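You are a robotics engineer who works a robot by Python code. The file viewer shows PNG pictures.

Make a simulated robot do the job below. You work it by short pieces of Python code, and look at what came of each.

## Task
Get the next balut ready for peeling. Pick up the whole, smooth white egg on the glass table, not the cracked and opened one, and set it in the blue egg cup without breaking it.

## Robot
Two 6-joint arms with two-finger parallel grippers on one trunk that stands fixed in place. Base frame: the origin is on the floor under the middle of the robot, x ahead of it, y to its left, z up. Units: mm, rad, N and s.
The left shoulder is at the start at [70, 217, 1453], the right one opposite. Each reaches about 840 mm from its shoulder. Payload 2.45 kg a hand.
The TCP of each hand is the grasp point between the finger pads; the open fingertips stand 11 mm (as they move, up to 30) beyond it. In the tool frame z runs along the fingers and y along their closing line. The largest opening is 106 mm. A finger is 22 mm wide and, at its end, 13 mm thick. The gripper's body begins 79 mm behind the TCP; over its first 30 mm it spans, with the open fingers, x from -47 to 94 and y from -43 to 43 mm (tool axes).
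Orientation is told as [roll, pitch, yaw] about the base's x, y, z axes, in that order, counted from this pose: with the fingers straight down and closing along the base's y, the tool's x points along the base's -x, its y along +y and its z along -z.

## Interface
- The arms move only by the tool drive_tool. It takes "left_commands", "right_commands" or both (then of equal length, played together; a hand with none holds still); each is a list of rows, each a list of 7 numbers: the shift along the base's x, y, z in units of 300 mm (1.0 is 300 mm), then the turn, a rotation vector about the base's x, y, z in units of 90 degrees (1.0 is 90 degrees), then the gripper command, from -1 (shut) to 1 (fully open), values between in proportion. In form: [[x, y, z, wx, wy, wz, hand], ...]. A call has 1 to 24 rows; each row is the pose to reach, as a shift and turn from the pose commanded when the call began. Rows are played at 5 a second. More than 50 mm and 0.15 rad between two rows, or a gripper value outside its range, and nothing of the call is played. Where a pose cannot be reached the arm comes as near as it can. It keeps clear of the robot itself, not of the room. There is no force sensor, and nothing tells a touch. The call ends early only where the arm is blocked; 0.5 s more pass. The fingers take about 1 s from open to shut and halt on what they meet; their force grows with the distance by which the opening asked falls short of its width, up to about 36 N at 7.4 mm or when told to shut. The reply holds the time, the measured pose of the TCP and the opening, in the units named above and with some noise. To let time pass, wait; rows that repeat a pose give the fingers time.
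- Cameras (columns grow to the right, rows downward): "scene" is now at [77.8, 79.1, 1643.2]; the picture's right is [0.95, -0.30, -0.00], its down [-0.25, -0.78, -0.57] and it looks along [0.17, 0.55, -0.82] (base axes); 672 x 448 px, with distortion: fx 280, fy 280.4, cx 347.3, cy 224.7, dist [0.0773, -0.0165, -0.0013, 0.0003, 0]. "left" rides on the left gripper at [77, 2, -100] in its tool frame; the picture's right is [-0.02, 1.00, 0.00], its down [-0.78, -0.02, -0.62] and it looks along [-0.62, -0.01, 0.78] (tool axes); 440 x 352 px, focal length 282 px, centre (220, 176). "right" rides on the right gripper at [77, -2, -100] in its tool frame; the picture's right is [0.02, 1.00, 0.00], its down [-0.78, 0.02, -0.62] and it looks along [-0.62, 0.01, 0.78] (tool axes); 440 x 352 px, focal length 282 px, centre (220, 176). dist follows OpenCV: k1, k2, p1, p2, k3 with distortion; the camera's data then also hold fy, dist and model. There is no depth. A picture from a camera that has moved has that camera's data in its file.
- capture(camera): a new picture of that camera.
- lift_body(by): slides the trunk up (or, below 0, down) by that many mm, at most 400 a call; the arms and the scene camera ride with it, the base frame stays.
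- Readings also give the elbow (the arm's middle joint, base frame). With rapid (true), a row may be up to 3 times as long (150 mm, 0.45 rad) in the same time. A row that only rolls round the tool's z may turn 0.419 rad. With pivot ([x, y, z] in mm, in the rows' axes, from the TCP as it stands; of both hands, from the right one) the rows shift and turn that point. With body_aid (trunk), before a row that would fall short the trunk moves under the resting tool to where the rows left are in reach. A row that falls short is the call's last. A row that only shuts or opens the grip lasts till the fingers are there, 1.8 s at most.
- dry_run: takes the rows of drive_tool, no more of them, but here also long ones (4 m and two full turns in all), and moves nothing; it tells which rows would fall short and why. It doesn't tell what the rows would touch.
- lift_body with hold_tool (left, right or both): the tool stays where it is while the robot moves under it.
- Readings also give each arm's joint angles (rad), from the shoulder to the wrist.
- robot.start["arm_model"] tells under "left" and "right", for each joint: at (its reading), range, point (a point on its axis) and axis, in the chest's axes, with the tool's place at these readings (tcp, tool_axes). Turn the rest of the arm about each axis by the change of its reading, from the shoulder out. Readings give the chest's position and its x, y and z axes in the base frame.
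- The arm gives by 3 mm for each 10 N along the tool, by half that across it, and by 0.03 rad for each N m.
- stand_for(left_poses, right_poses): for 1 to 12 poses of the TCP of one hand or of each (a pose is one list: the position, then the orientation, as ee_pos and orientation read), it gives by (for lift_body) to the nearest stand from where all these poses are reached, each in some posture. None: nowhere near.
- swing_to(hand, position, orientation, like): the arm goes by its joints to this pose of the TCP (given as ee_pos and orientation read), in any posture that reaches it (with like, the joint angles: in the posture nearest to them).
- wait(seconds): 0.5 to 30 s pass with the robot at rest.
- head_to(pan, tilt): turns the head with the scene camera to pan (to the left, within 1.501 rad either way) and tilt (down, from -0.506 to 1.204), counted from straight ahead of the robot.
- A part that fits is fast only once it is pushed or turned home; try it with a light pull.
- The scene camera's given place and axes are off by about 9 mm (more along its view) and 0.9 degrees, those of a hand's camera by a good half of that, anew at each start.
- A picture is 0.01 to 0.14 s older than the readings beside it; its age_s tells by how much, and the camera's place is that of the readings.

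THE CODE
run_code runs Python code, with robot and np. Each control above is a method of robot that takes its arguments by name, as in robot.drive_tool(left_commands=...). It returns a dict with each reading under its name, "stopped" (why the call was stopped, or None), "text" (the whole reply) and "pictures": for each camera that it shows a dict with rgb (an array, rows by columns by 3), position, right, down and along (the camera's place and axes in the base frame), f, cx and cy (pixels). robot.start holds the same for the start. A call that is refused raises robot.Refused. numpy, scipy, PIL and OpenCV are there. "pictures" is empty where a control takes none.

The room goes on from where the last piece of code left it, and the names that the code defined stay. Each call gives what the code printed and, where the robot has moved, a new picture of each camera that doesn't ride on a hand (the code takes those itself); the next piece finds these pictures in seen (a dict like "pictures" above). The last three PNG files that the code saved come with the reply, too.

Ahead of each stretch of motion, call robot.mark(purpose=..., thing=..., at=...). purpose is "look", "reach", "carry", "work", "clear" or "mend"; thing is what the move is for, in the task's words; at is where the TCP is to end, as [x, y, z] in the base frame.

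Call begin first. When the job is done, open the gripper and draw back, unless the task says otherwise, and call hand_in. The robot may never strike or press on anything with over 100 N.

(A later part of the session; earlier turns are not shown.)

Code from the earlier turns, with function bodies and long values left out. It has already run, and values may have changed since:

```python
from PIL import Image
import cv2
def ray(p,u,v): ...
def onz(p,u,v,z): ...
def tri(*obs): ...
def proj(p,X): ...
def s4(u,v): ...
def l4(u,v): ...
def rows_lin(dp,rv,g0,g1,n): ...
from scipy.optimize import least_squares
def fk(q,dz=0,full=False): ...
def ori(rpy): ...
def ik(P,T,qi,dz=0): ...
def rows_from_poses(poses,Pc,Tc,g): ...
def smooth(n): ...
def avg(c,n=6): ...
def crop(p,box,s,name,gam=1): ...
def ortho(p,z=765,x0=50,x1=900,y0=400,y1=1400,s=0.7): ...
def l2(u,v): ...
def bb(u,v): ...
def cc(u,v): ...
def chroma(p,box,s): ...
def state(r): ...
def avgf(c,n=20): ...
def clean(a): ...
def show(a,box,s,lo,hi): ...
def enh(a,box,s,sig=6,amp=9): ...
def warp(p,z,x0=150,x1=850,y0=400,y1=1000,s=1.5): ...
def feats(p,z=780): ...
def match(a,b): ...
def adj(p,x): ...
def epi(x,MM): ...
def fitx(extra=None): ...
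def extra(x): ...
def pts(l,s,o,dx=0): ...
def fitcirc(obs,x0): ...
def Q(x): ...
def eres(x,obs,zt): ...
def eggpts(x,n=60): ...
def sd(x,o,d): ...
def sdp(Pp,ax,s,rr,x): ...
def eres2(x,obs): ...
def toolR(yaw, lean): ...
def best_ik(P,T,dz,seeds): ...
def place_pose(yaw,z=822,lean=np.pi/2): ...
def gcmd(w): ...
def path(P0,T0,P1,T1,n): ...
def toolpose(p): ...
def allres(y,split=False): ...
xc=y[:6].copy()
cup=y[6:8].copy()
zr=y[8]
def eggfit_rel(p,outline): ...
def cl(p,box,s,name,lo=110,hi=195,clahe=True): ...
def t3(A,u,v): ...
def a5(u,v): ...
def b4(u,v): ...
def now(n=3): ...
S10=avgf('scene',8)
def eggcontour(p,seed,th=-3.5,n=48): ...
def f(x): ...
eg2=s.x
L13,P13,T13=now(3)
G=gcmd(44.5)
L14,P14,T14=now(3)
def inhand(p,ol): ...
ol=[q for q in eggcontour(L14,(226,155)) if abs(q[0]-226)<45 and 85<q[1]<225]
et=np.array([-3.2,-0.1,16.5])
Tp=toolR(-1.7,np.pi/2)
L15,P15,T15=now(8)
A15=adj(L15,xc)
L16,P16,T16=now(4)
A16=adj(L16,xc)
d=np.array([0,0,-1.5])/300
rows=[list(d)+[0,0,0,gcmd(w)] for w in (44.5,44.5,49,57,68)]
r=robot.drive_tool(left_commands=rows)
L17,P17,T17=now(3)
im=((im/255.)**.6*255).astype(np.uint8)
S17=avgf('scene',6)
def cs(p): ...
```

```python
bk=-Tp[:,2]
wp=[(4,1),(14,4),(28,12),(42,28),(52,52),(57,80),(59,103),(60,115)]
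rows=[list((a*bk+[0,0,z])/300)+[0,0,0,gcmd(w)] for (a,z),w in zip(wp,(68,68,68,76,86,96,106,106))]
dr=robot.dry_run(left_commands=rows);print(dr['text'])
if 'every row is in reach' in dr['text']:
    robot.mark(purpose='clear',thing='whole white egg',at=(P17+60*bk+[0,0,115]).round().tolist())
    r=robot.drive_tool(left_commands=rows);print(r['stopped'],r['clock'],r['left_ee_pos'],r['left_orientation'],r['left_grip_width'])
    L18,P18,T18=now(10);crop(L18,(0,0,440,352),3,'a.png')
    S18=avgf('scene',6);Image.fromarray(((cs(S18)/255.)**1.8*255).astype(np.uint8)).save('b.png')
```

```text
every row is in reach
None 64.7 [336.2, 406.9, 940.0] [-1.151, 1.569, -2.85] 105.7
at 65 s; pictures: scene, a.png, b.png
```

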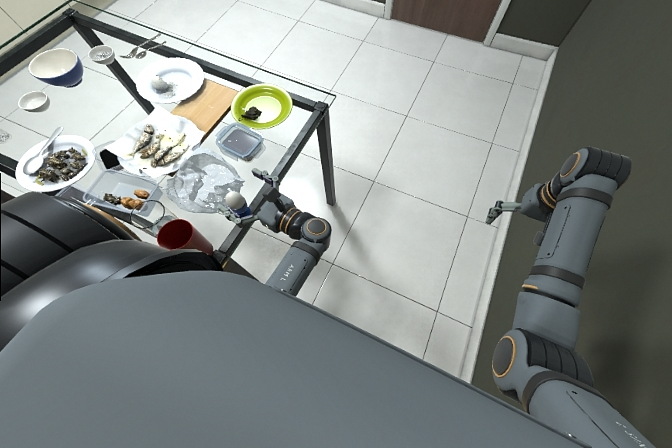

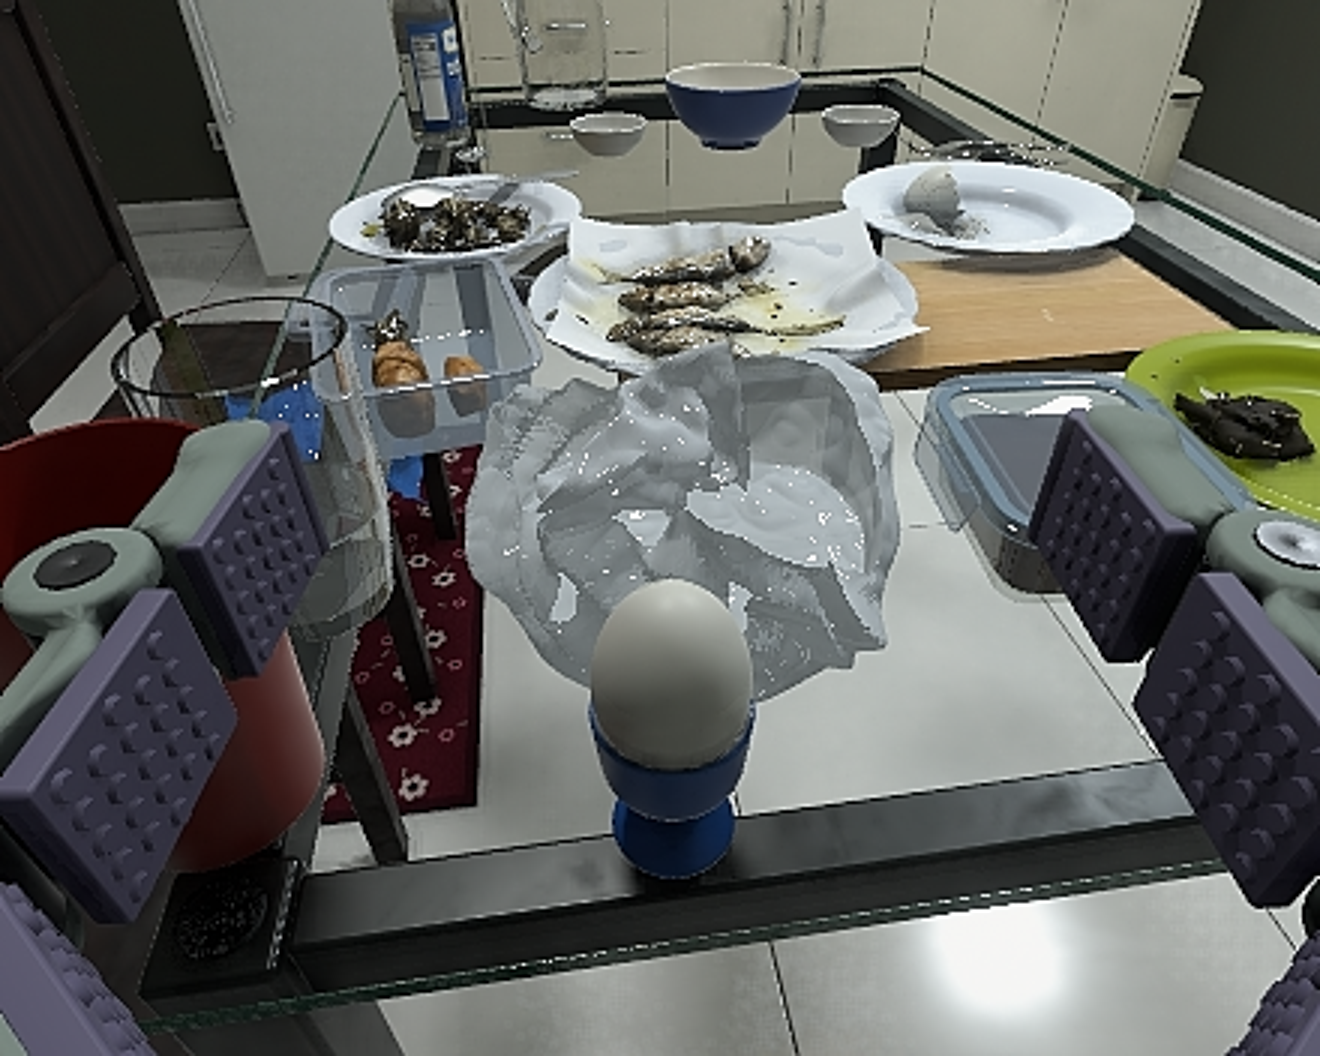

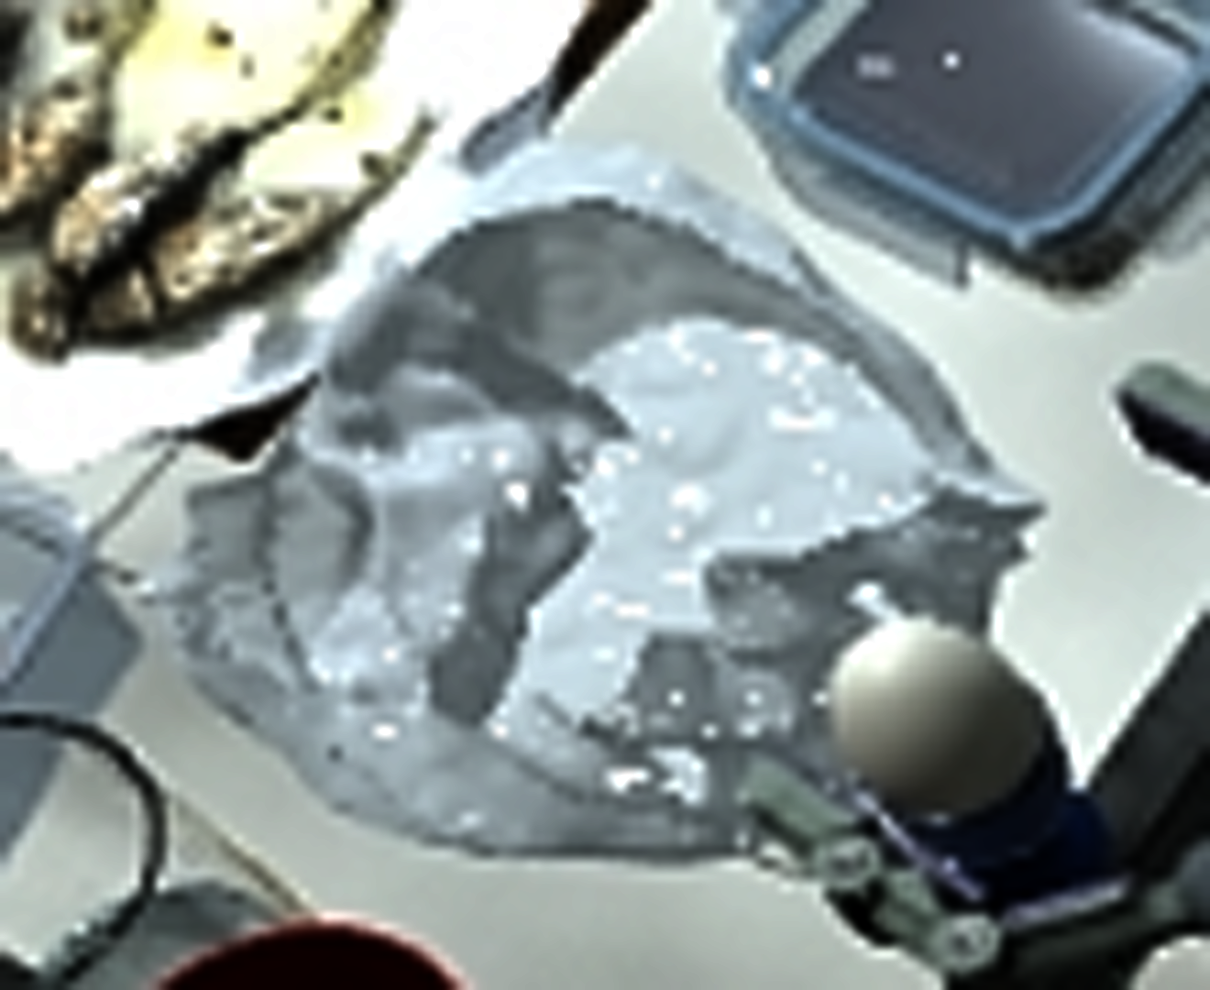

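```python
A18=adj(L18,xc);A13=adj(L13,xc);A14=adj(L14,xc)
cl(L18,(150,100,310,240),8,'a.png',95,205,clahe=False)
# correct the scene camera by a small turn, using the cup's rim and the egg as it lay
def fres(w):
    p=adj(S10,np.r_[w,0,0,0]);return np.r_[proj(p,np.r_[cup,zr])-[236.7,202.3],proj(p,eg2[:3])-[140+588/9-.5,130+535/9-.5],w[2]*100]
w=least_squares(fres,np.zeros(3)).x;print(w,fres(w).round(1))
SC=adj(S18,np.r_[w,0,0,0])
def sc(u,v): return (SC,150+u/11-.5,135+v/11-.5)
print('right corner',tri(sc(630,435),t3(A18,745,488)),tri(t3(A14,957,58),t3(A18,745,488)))
print('top',tri(sc(420,285),t3(A18,728,343)))
print('left corner',tri(sc(455,718),t3(A14,378,35)),tri(sc(455,718),t3(A18,545,540)))
print('near edge',tri(sc(585,535),t3(A14,690,80)))
print('far left',tri(sc(320,680),t3(A18,540,450)))
print('far mid',tri(sc(310,440),t3(A18,620,395)))
# outline at the start, from the first close view
for uv,z in [((338,634),803),((378,395),774),((580,170),756),((700,150),756),((820,175),760),((990,185),760),((1050,245),760),((1085,490),760),((1050,700),765),((950,790),765),((850,850),765),((720,900),765),((525,815),775)]:
    print(uv,onz(*a5(*uv),z).round())
```

```text
[ 0.02732938  0.01471543 -0.00054766] [-0.9 -0.6  0.8  0.6 -0.1]
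right corner (array([407.4, 649.7, 762.9]), [np.float64(0.4), np.float64(0.4)]) (array([408.4, 651. , 762.3]), [np.float64(0.4), np.float64(0.4)])
top (array([398.6, 671.8, 830.3]), [np.float64(2.9), np.float64(2.9)])
left corner (array([302. , 628.4, 773.6]), [np.float64(6.5), np.float64(6.5)]) (array([309.5, 635.3, 757.2]), [np.float64(2.9), np.float64(2.9)])
near edge (array([363.2, 634.2, 771.2]), [np.float64(7.7), np.float64(7.7)])
far left (array([304.4, 658.2, 785.8]), [np.float64(6.5), np.float64(6.5)])
far mid (array([352.7, 692.8, 797.7]), [np.float64(1.7), np.float64(1.7)])
(338, 634) [366. 572. 803.]
(378, 395) [337. 576. 774.]
(580, 170) [307. 608. 756.]
(700, 150) [304. 627. 756.]
(820, 175) [308. 646. 760.]
(990, 185) [310. 673. 760.]
(1050, 245) [318. 683. 760.]
(1085, 490) [358. 694. 760.]
(1050, 700) [395. 691. 765.]
(950, 790) [414. 674. 765.]
(850, 850) [427. 655. 765.]
(720, 900) [438. 630. 765.]
(525, 815) [413. 593. 775.]
at 65 s; pictures: a.png
```

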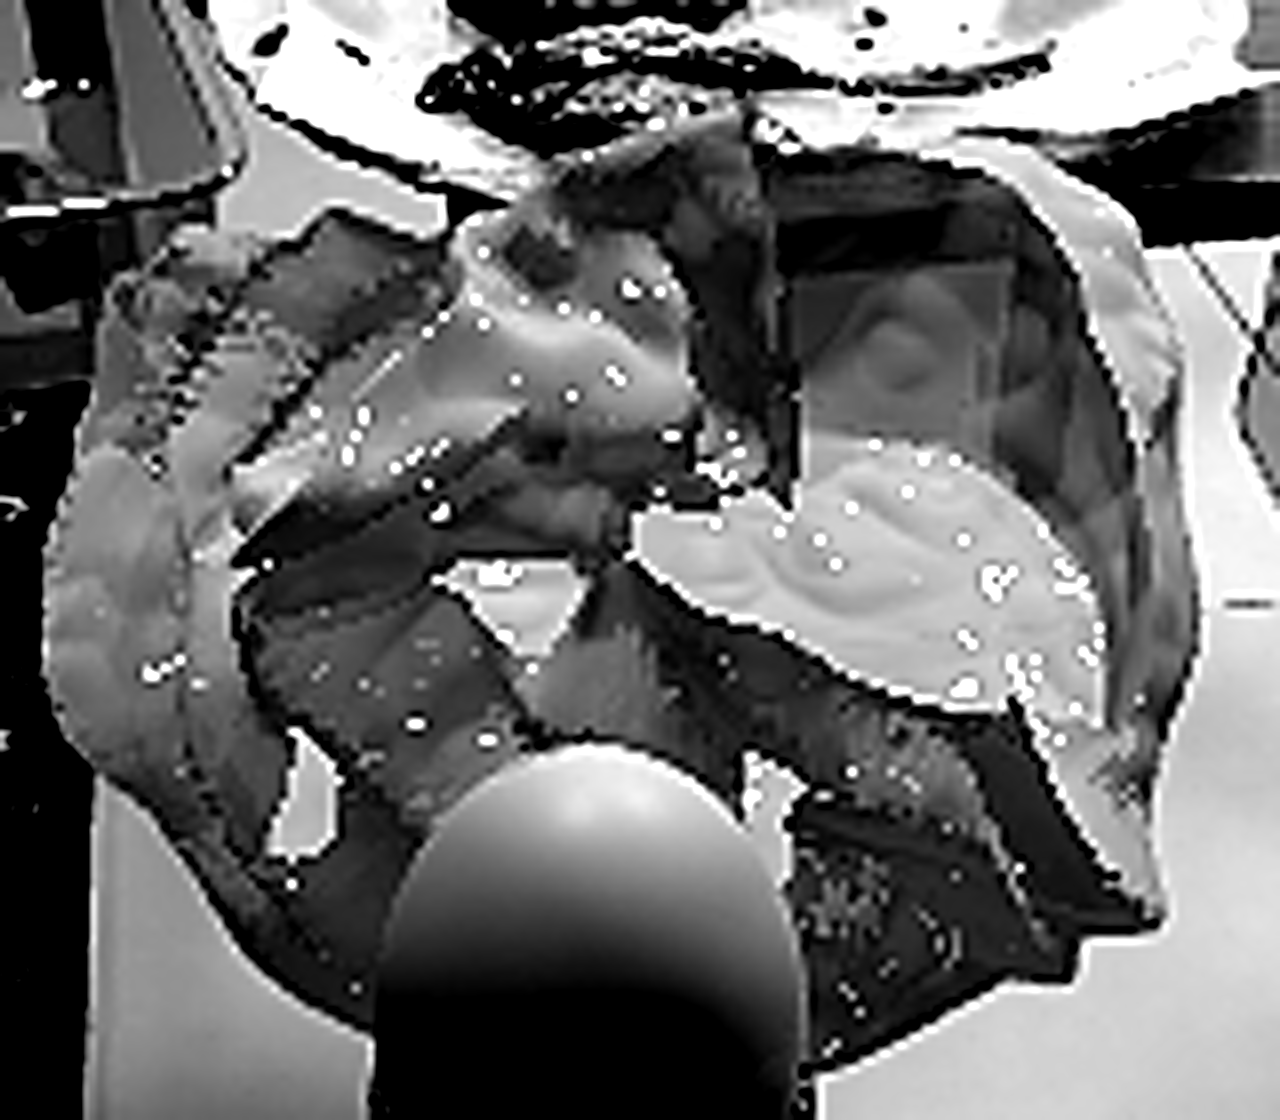

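```python
Pc,Tc,qc=state(r)
Tq=toolR(-1.45,0.0);Pq=np.array([360,645,850.])
n=17;poses=[]
for (P,T),s in zip(path(P18,T18,Pq,Tq,n),smooth(n)):
    poses.append((P+[0,0,14*np.sin(np.pi*s)],T))
for P,T in poses[::2]: print(P.round(),'tip',(P+T@[-11,0,28]).round(),'body',(P+T@[-47,0,-79]).round())
ws=np.r_[[106]*8,np.linspace(100,60,8),60]
rows=rows_from_poses(poses,P18,T18,[gcmd(w) for w in ws])
dr=robot.dry_run(left_commands=rows);print(dr['text'])
```

```text
[337. 409. 938.] tip [341. 437. 927.] body [327. 330. 893.]
[339. 426. 935.] tip [342. 452. 921.] body [329. 342. 899.]
[342. 456. 929.] tip [344. 479. 909.] body [335. 367. 910.]
[345. 495. 919.] tip [347. 512. 894.] body [341. 403. 923.]
[349. 536. 904.] tip [351. 546. 876.] body [348. 449. 933.]
[353. 577. 886.] tip [354. 579. 856.] body [355. 500. 937.]
[357. 612. 868.] tip [358. 607. 839.] body [361. 549. 935.]
[359. 636. 855.] tip [360. 627. 826.] body [364. 585. 931.]
[360. 645. 850.] tip [361. 634. 822.] body [366. 598. 929.]
every row is in reach
at 65 s; pictures: scene
```

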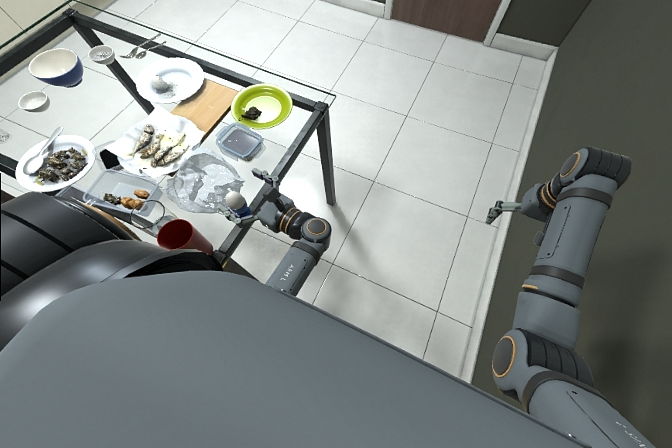

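```python
robot.mark(purpose='reach',thing='plastic film that covered the egg',at=[360,645,797])
r=robot.drive_tool(left_commands=rows);print(r['stopped'],r['clock'],r['left_ee_pos'],r['left_orientation'],r['left_grip_width'])
L19,P19,T19=now(8);crop(L19,(0,0,440,352),3,'a.png');cl(L19,(60,0,400,220),4,'b.png',100,195,clahe=False)
cl(L14,(60,0,400,100),4,'c.png',100,195,clahe=False)
```

```text
None 69.3 [358.3, 643.3, 852.0] [-0.004, -0.001, -1.451] 59.8
at 69 s; pictures: scene, a.png, b.png, c.png
```

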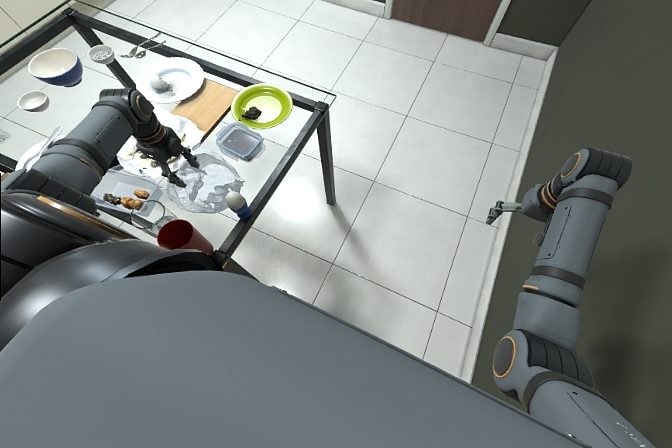

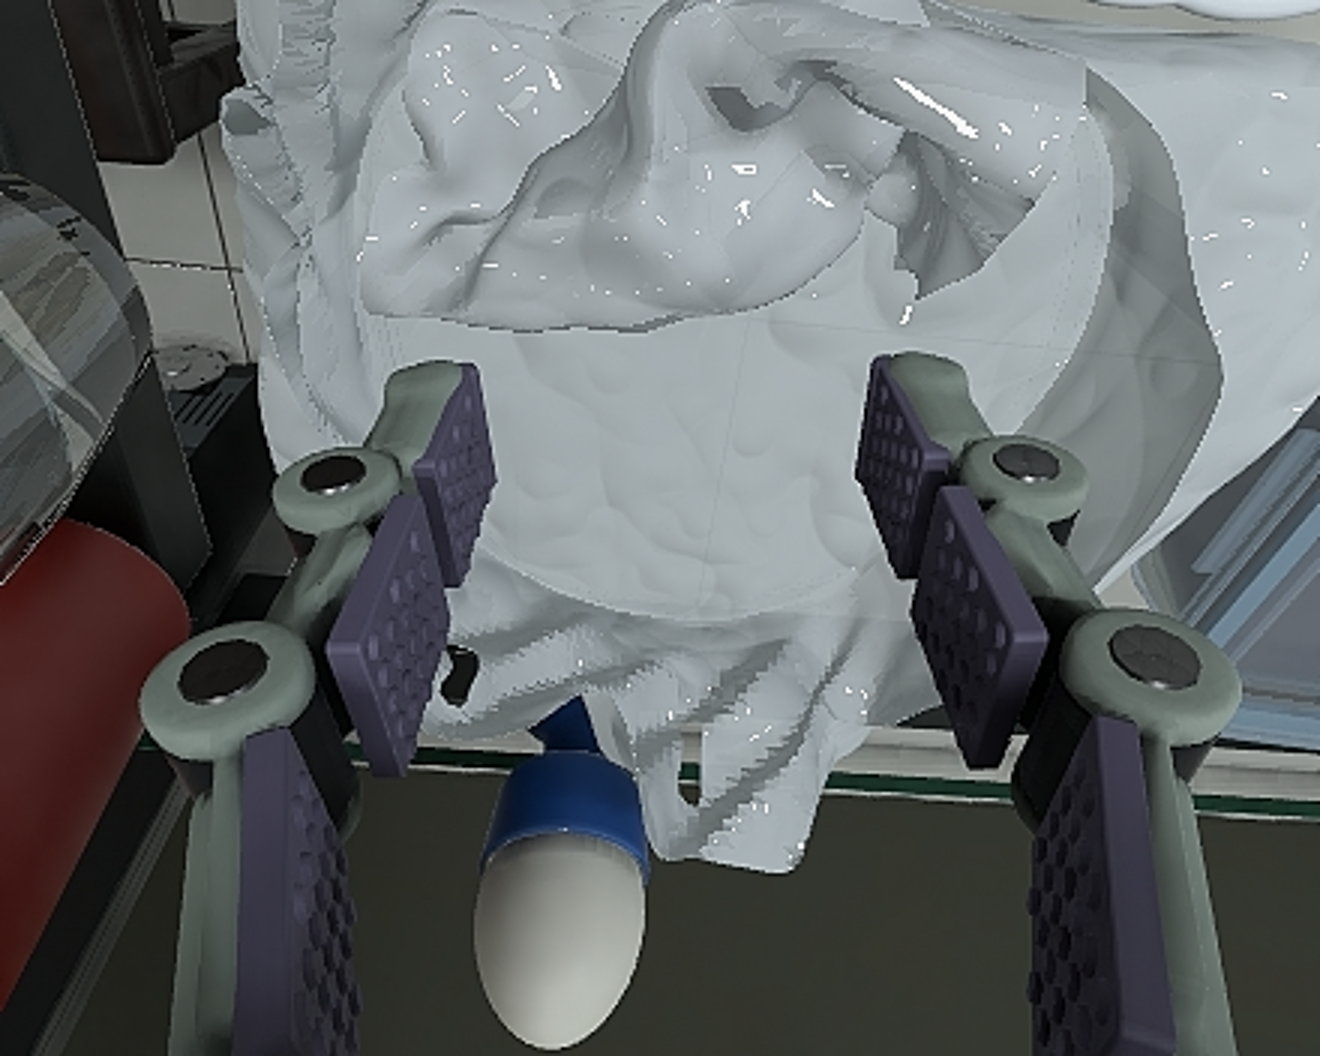

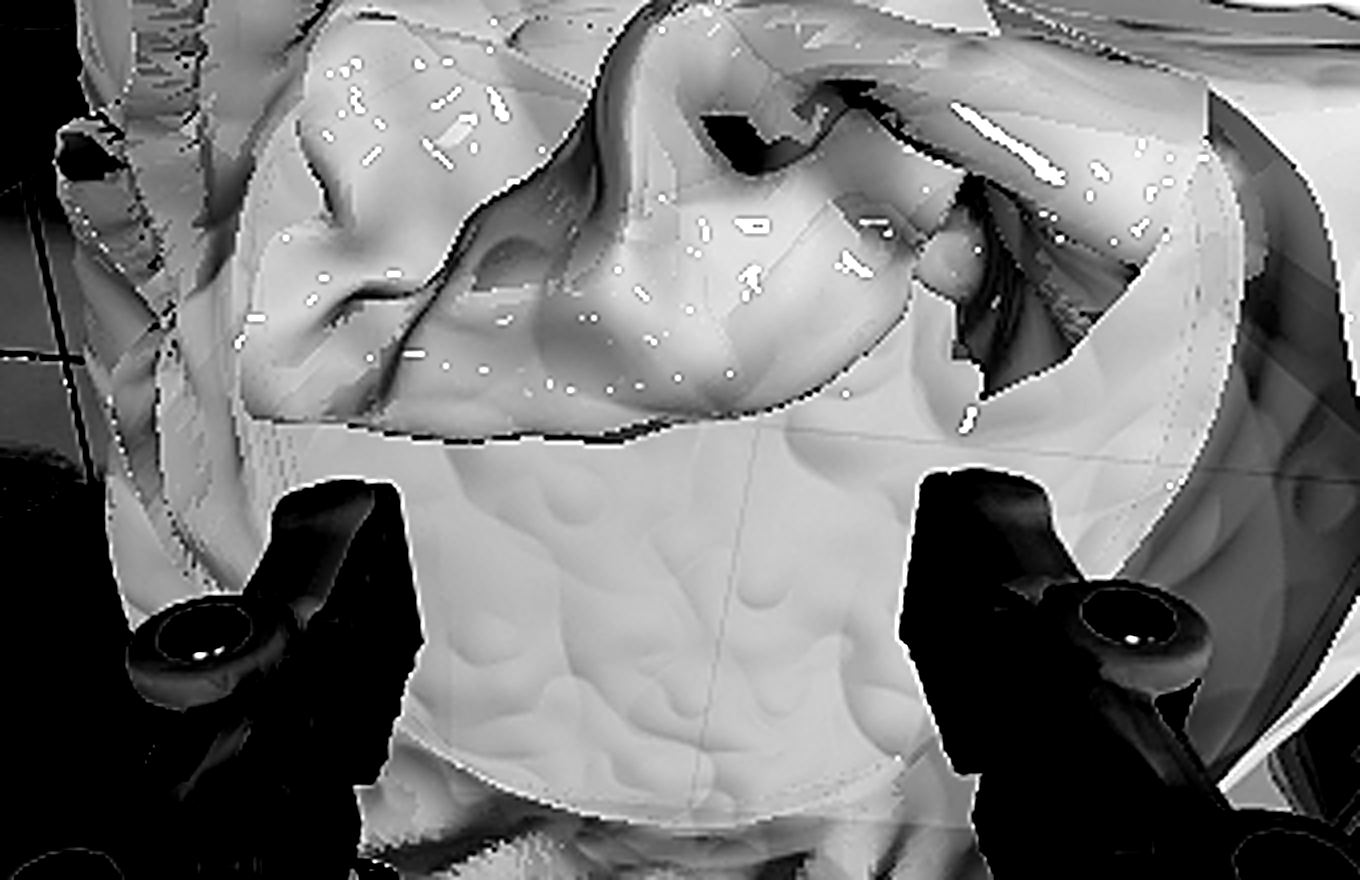

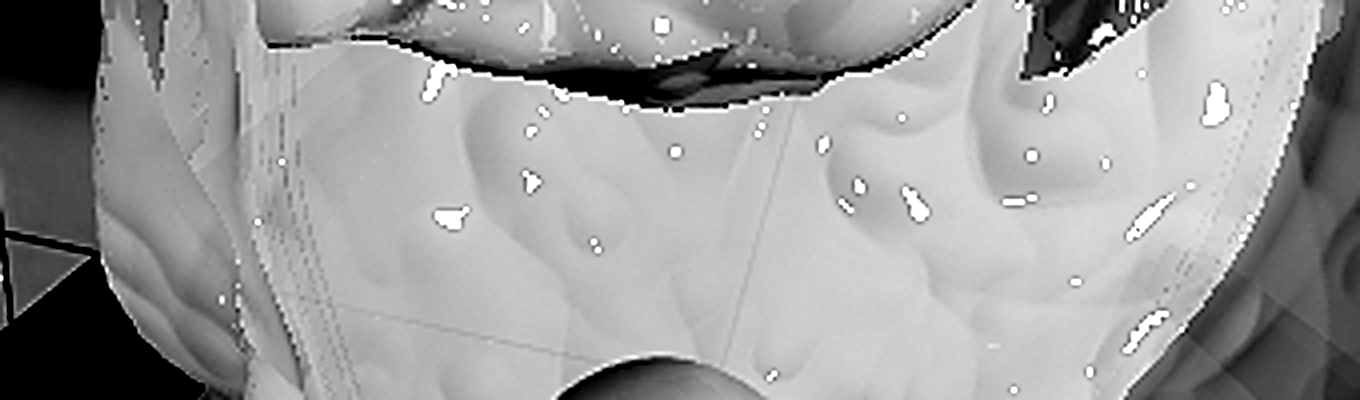

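```python
A19=adj(L19,xc)
def a8(u,v): return (A18,150+u/8-.5,100+v/8-.5)
print('left corner',tri(t3(A19,368,312),a8(235,565)),tri(t3(A19,368,312),t3(A14,378,35)))
print('right corner',tri(t3(A19,917,297),a8(792,505)))
print('top',tri(t3(A19,1085,65),a8(748,108)))
print('ridge top',tri(t3(A19,690,15),a8(465,245)))
print('ridge foot',tri(t3(A19,650,190),a8(525,335)))
print('bulge',tri(t3(A19,790,260),a8(670,395)),tri(t3(A19,720,300),a8(600,415)))
print('edge',tri(t3(A19,640,330),t3(A14,690,80)),tri(t3(A19,720,312),a8(620,490)))
```

```text
left corner (array([301. , 633.8, 774.5]), [np.float64(5.4), np.float64(5.4)]) (array([293.6, 629.8, 766.4]), [np.float64(0.7), np.float64(0.7)])
right corner (array([409.6, 645.8, 765.8]), [np.float64(1.9), np.float64(1.9)])
top (array([406.9, 698.9, 818. ]), [np.float64(1.8), np.float64(1.8)])
ridge top (array([354.2, 696.5, 796.2]), [np.float64(0.2), np.float64(0.2)])
ridge foot (array([356.5, 669.2, 792. ]), [np.float64(5.4), np.float64(5.4)])
bulge (array([382.9, 656.8, 783.7]), [np.float64(3.8), np.float64(3.8)]) (array([369.6, 648.8, 786.5]), [np.float64(3.0), np.float64(3.0)])
edge (array([353.5, 638.3, 780.8]), [np.float64(1.5), np.float64(1.5)]) (array([371.7, 641.3, 775.1]), [np.float64(3.3), np.float64(3.3)])
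at 69 s; pictures: none, as the robot has not moved
```

```python
Pz=np.array([366,650,795.]);d=Pz-P19
rows=[list(d*s/300)+[0,0,0,gcmd(w)] for s,w in zip(smooth(6),(60,56,52,52,52,52))]+[list(d/300)+[0,0,0,gcmd(w)] for w in (38,24,10,0,0)]
robot.mark(purpose='reach',thing='plastic film that covered the egg',at=Pz.tolist())
r=robot.drive_tool(left_commands=rows);print(r['stopped'],r['clock'],r['left_ee_pos'],r['left_grip_width'])
L20,P20,T20=now(1);crop(L20,(0,0,440,352),2,'a.png')
if r['stopped'] is None and r['left_grip_width']>0.6:
    wp=[[0,-3,3],[1,-11,7],[2,-23,10],[3,-36,11],[4,-48,10],[5,-57,7],[5,-61,5]]
    robot.mark(purpose='carry',thing='plastic film that covered the egg',at=[371,589,800])
    r=robot.drive_tool(left_commands=[list(np.array(w)/300)+[0,0,0,-1] for w in wp]);print(r['stopped'],r['clock'],r['left_ee_pos'],r['left_grip_width'])
    L21,P21,T21=now(1);crop(L21,(0,0,440,352),3,'b.png')
    Sx=robot.capture(camera='scene')['pictures']['scene'];Image.fromarray(((cs(Sx)/255.)**1.8*255).astype(np.uint8)).save('c.png')
```

```text
None 74.7 [365.1, 648.7, 795.5] 1.8
None 76.7 [370.9, 589.6, 799.7] 1.8
at 77 s; pictures: scene, a.png, b.png, c.png
```

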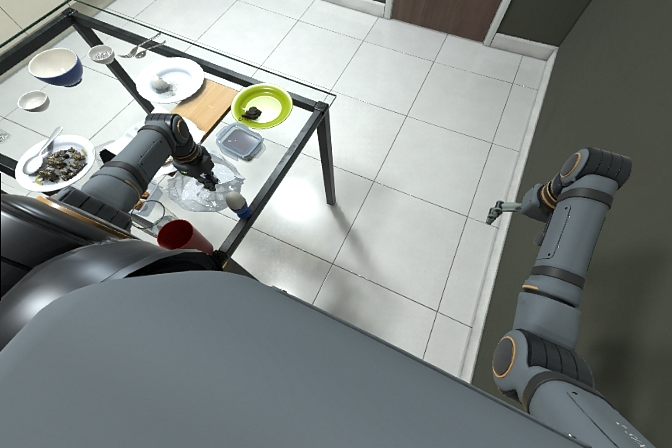

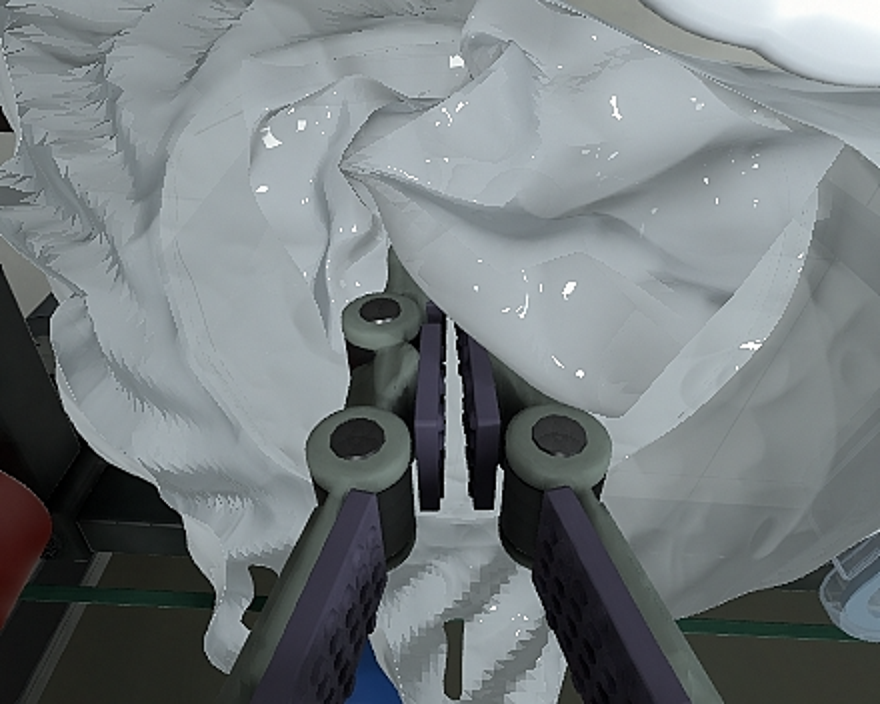

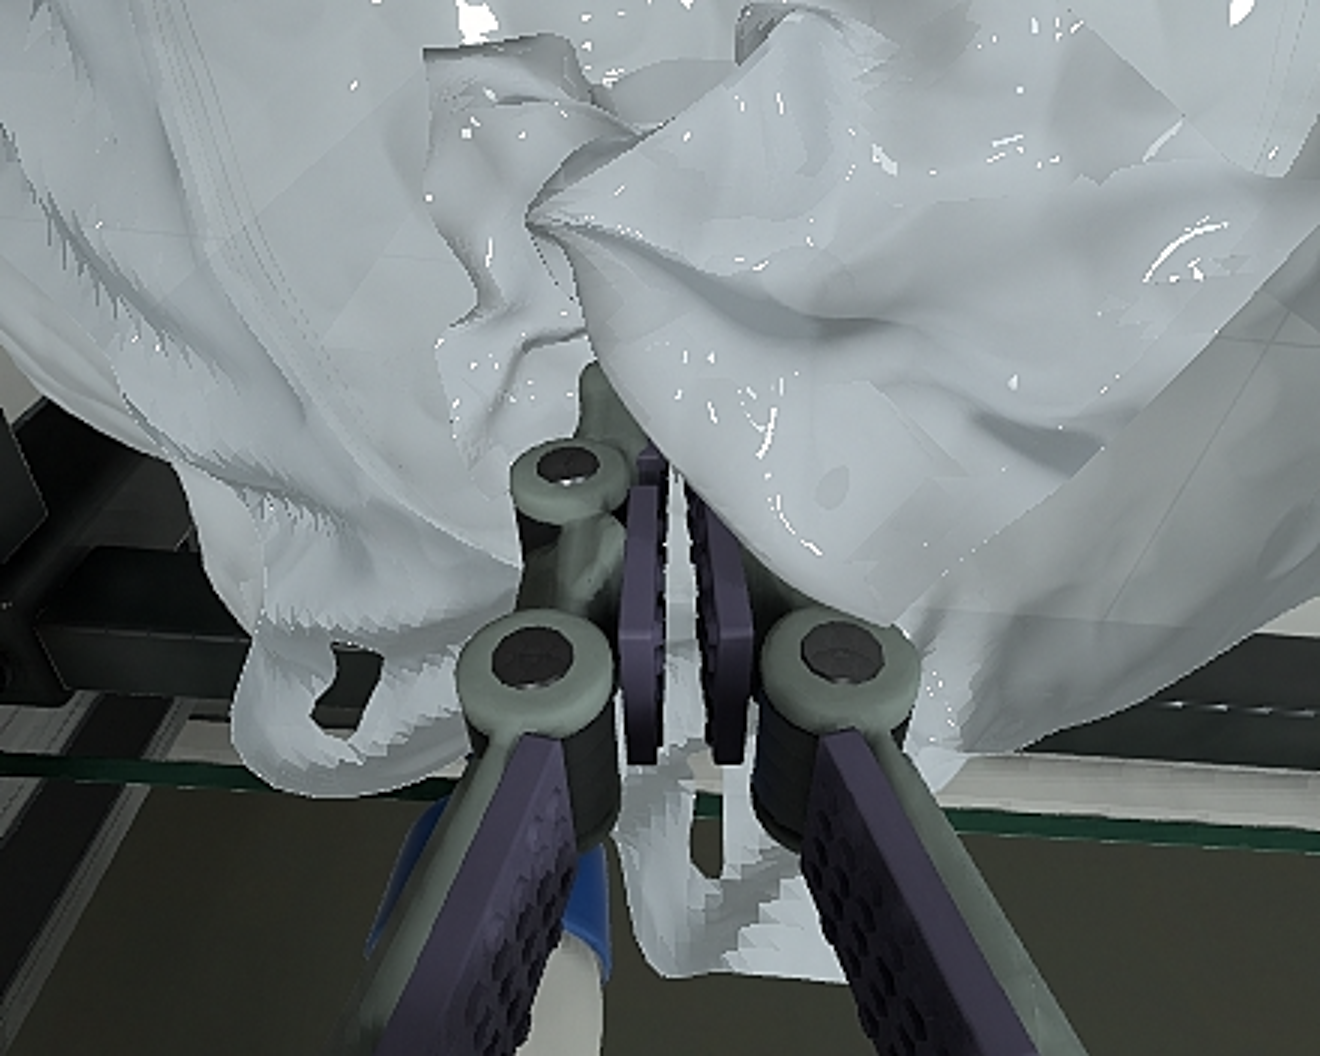

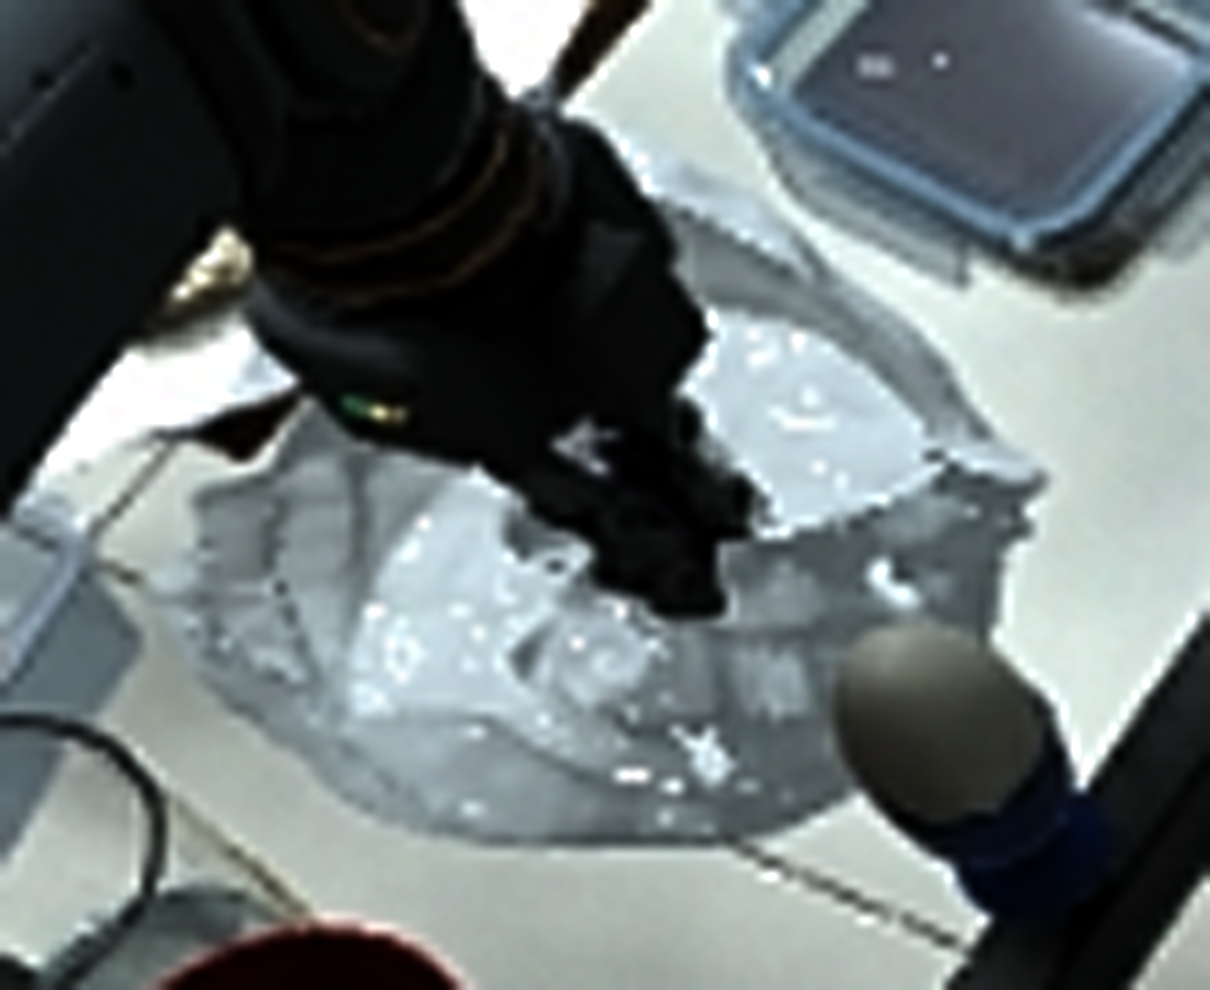

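```python
wp=[[0,0,0],[0,0,0],[0,-1,0],[1,-7,3],[1,-12,12],[1,-13,30],[0,-10,52],[0,-2,74],[-1,10,92],[-2,20,102],[-2,24,105]]
ws=[15,32,48,48,48,48,48,62,78,92,106]
rows=[list(np.array(w)/300)+[0,0,0,gcmd(g)] for w,g in zip(wp,ws)]
dr=robot.dry_run(left_commands=rows);print(dr['text'])
if 'every row is in reach' in dr['text']:
    robot.mark(purpose='clear',thing='plastic film that covered the egg',at=[369,614,905])
    r=robot.drive_tool(left_commands=rows);print(r['stopped'],r['clock'],r['left_ee_pos'],r['left_grip_width'])
    L22,P22,T22=now(4);crop(L22,(0,0,440,352),3,'a.png')
    S22=avgf('scene',4);Image.fromarray(((cs(S22)/255.)**1.8*255).astype(np.uint8)).save('b.png')
```

```text
every row is in reach
None 84.0 [369.7, 612.5, 904.7] 105.6
at 84 s; pictures: scene, a.png, b.png
```

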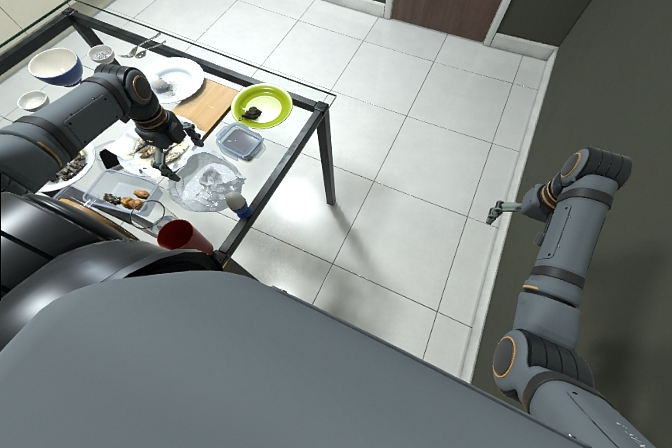

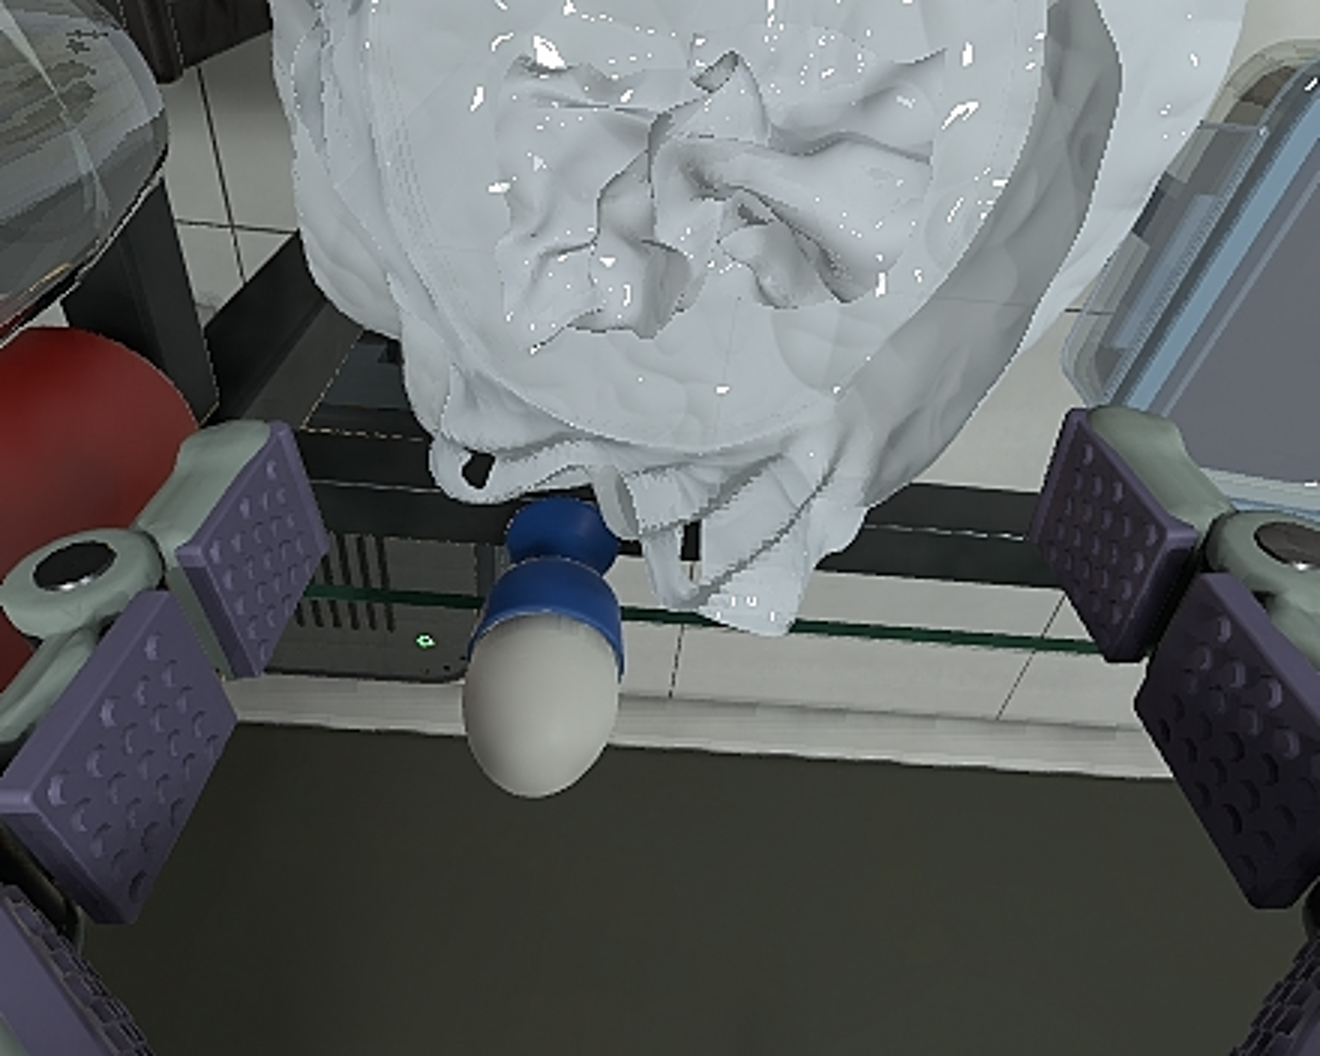

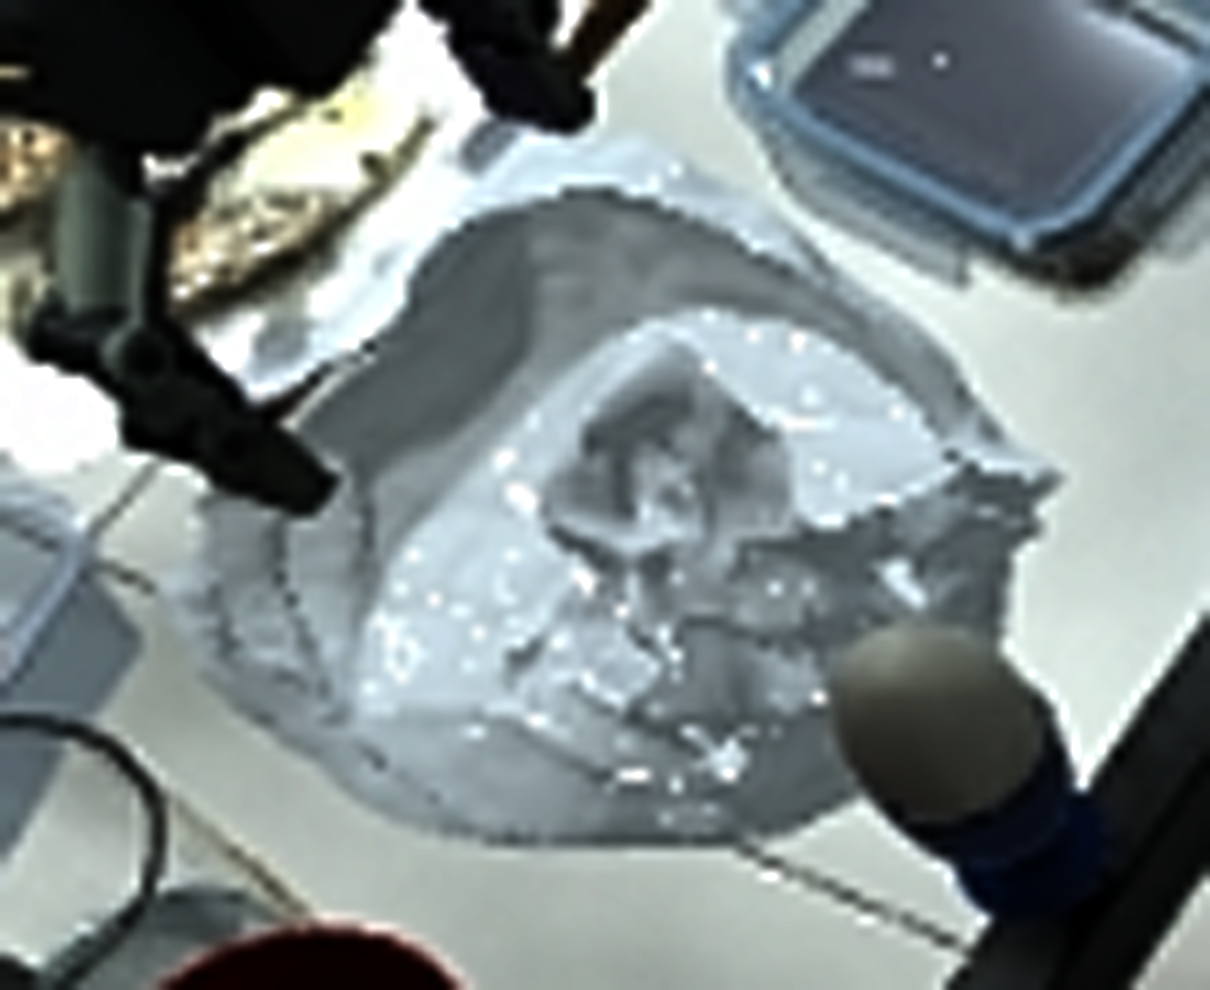

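```python
A22=adj(L22,xc)
poly=np.array([onz(*t3(A22,*uv),765)[:2] for uv in [(510,60),(730,50),(945,50),(925,240),(850,302),(765,305),(655,335),(530,350),(497,250)]],'f4')
m=cv2.moments(poly);print('sheet centre',round(m['m10']/m['m00']),round(m['m01']/m['m00']),'start about 366 636')
eo=pts([(463,700),(475,750),(505,788),(540,797),(580,778),(610,735),(620,690),(610,650),(480,650)],3,(0,0))
f=lambda x: np.r_[[sd(np.r_[x[:3],30.8,23.2,x[3],np.pi/2-x[4],.1],*ray(A22,u,v)) for u,v in eo],x[4]/.2,(x[3]-1.5)/2]
s=least_squares(f,[346,481,824,1.5,.05]);print('egg',s.x.round(2),'cup',cup.round(1),round(zr,1))
print('cup foot pred',proj(A22,np.r_[cup,751.3])*3+1.5)
```

```text
sheet centre 379 614 start about 366 636
egg [345.38 479.63 824.29   1.5    0.03] cup [346.4 481.3] 811.6
cup foot pred [566.21789027 544.04570374]
at 84 s; pictures: none, as the robot has not moved
```

Request:
hand_in()

```text
Handed in.
```

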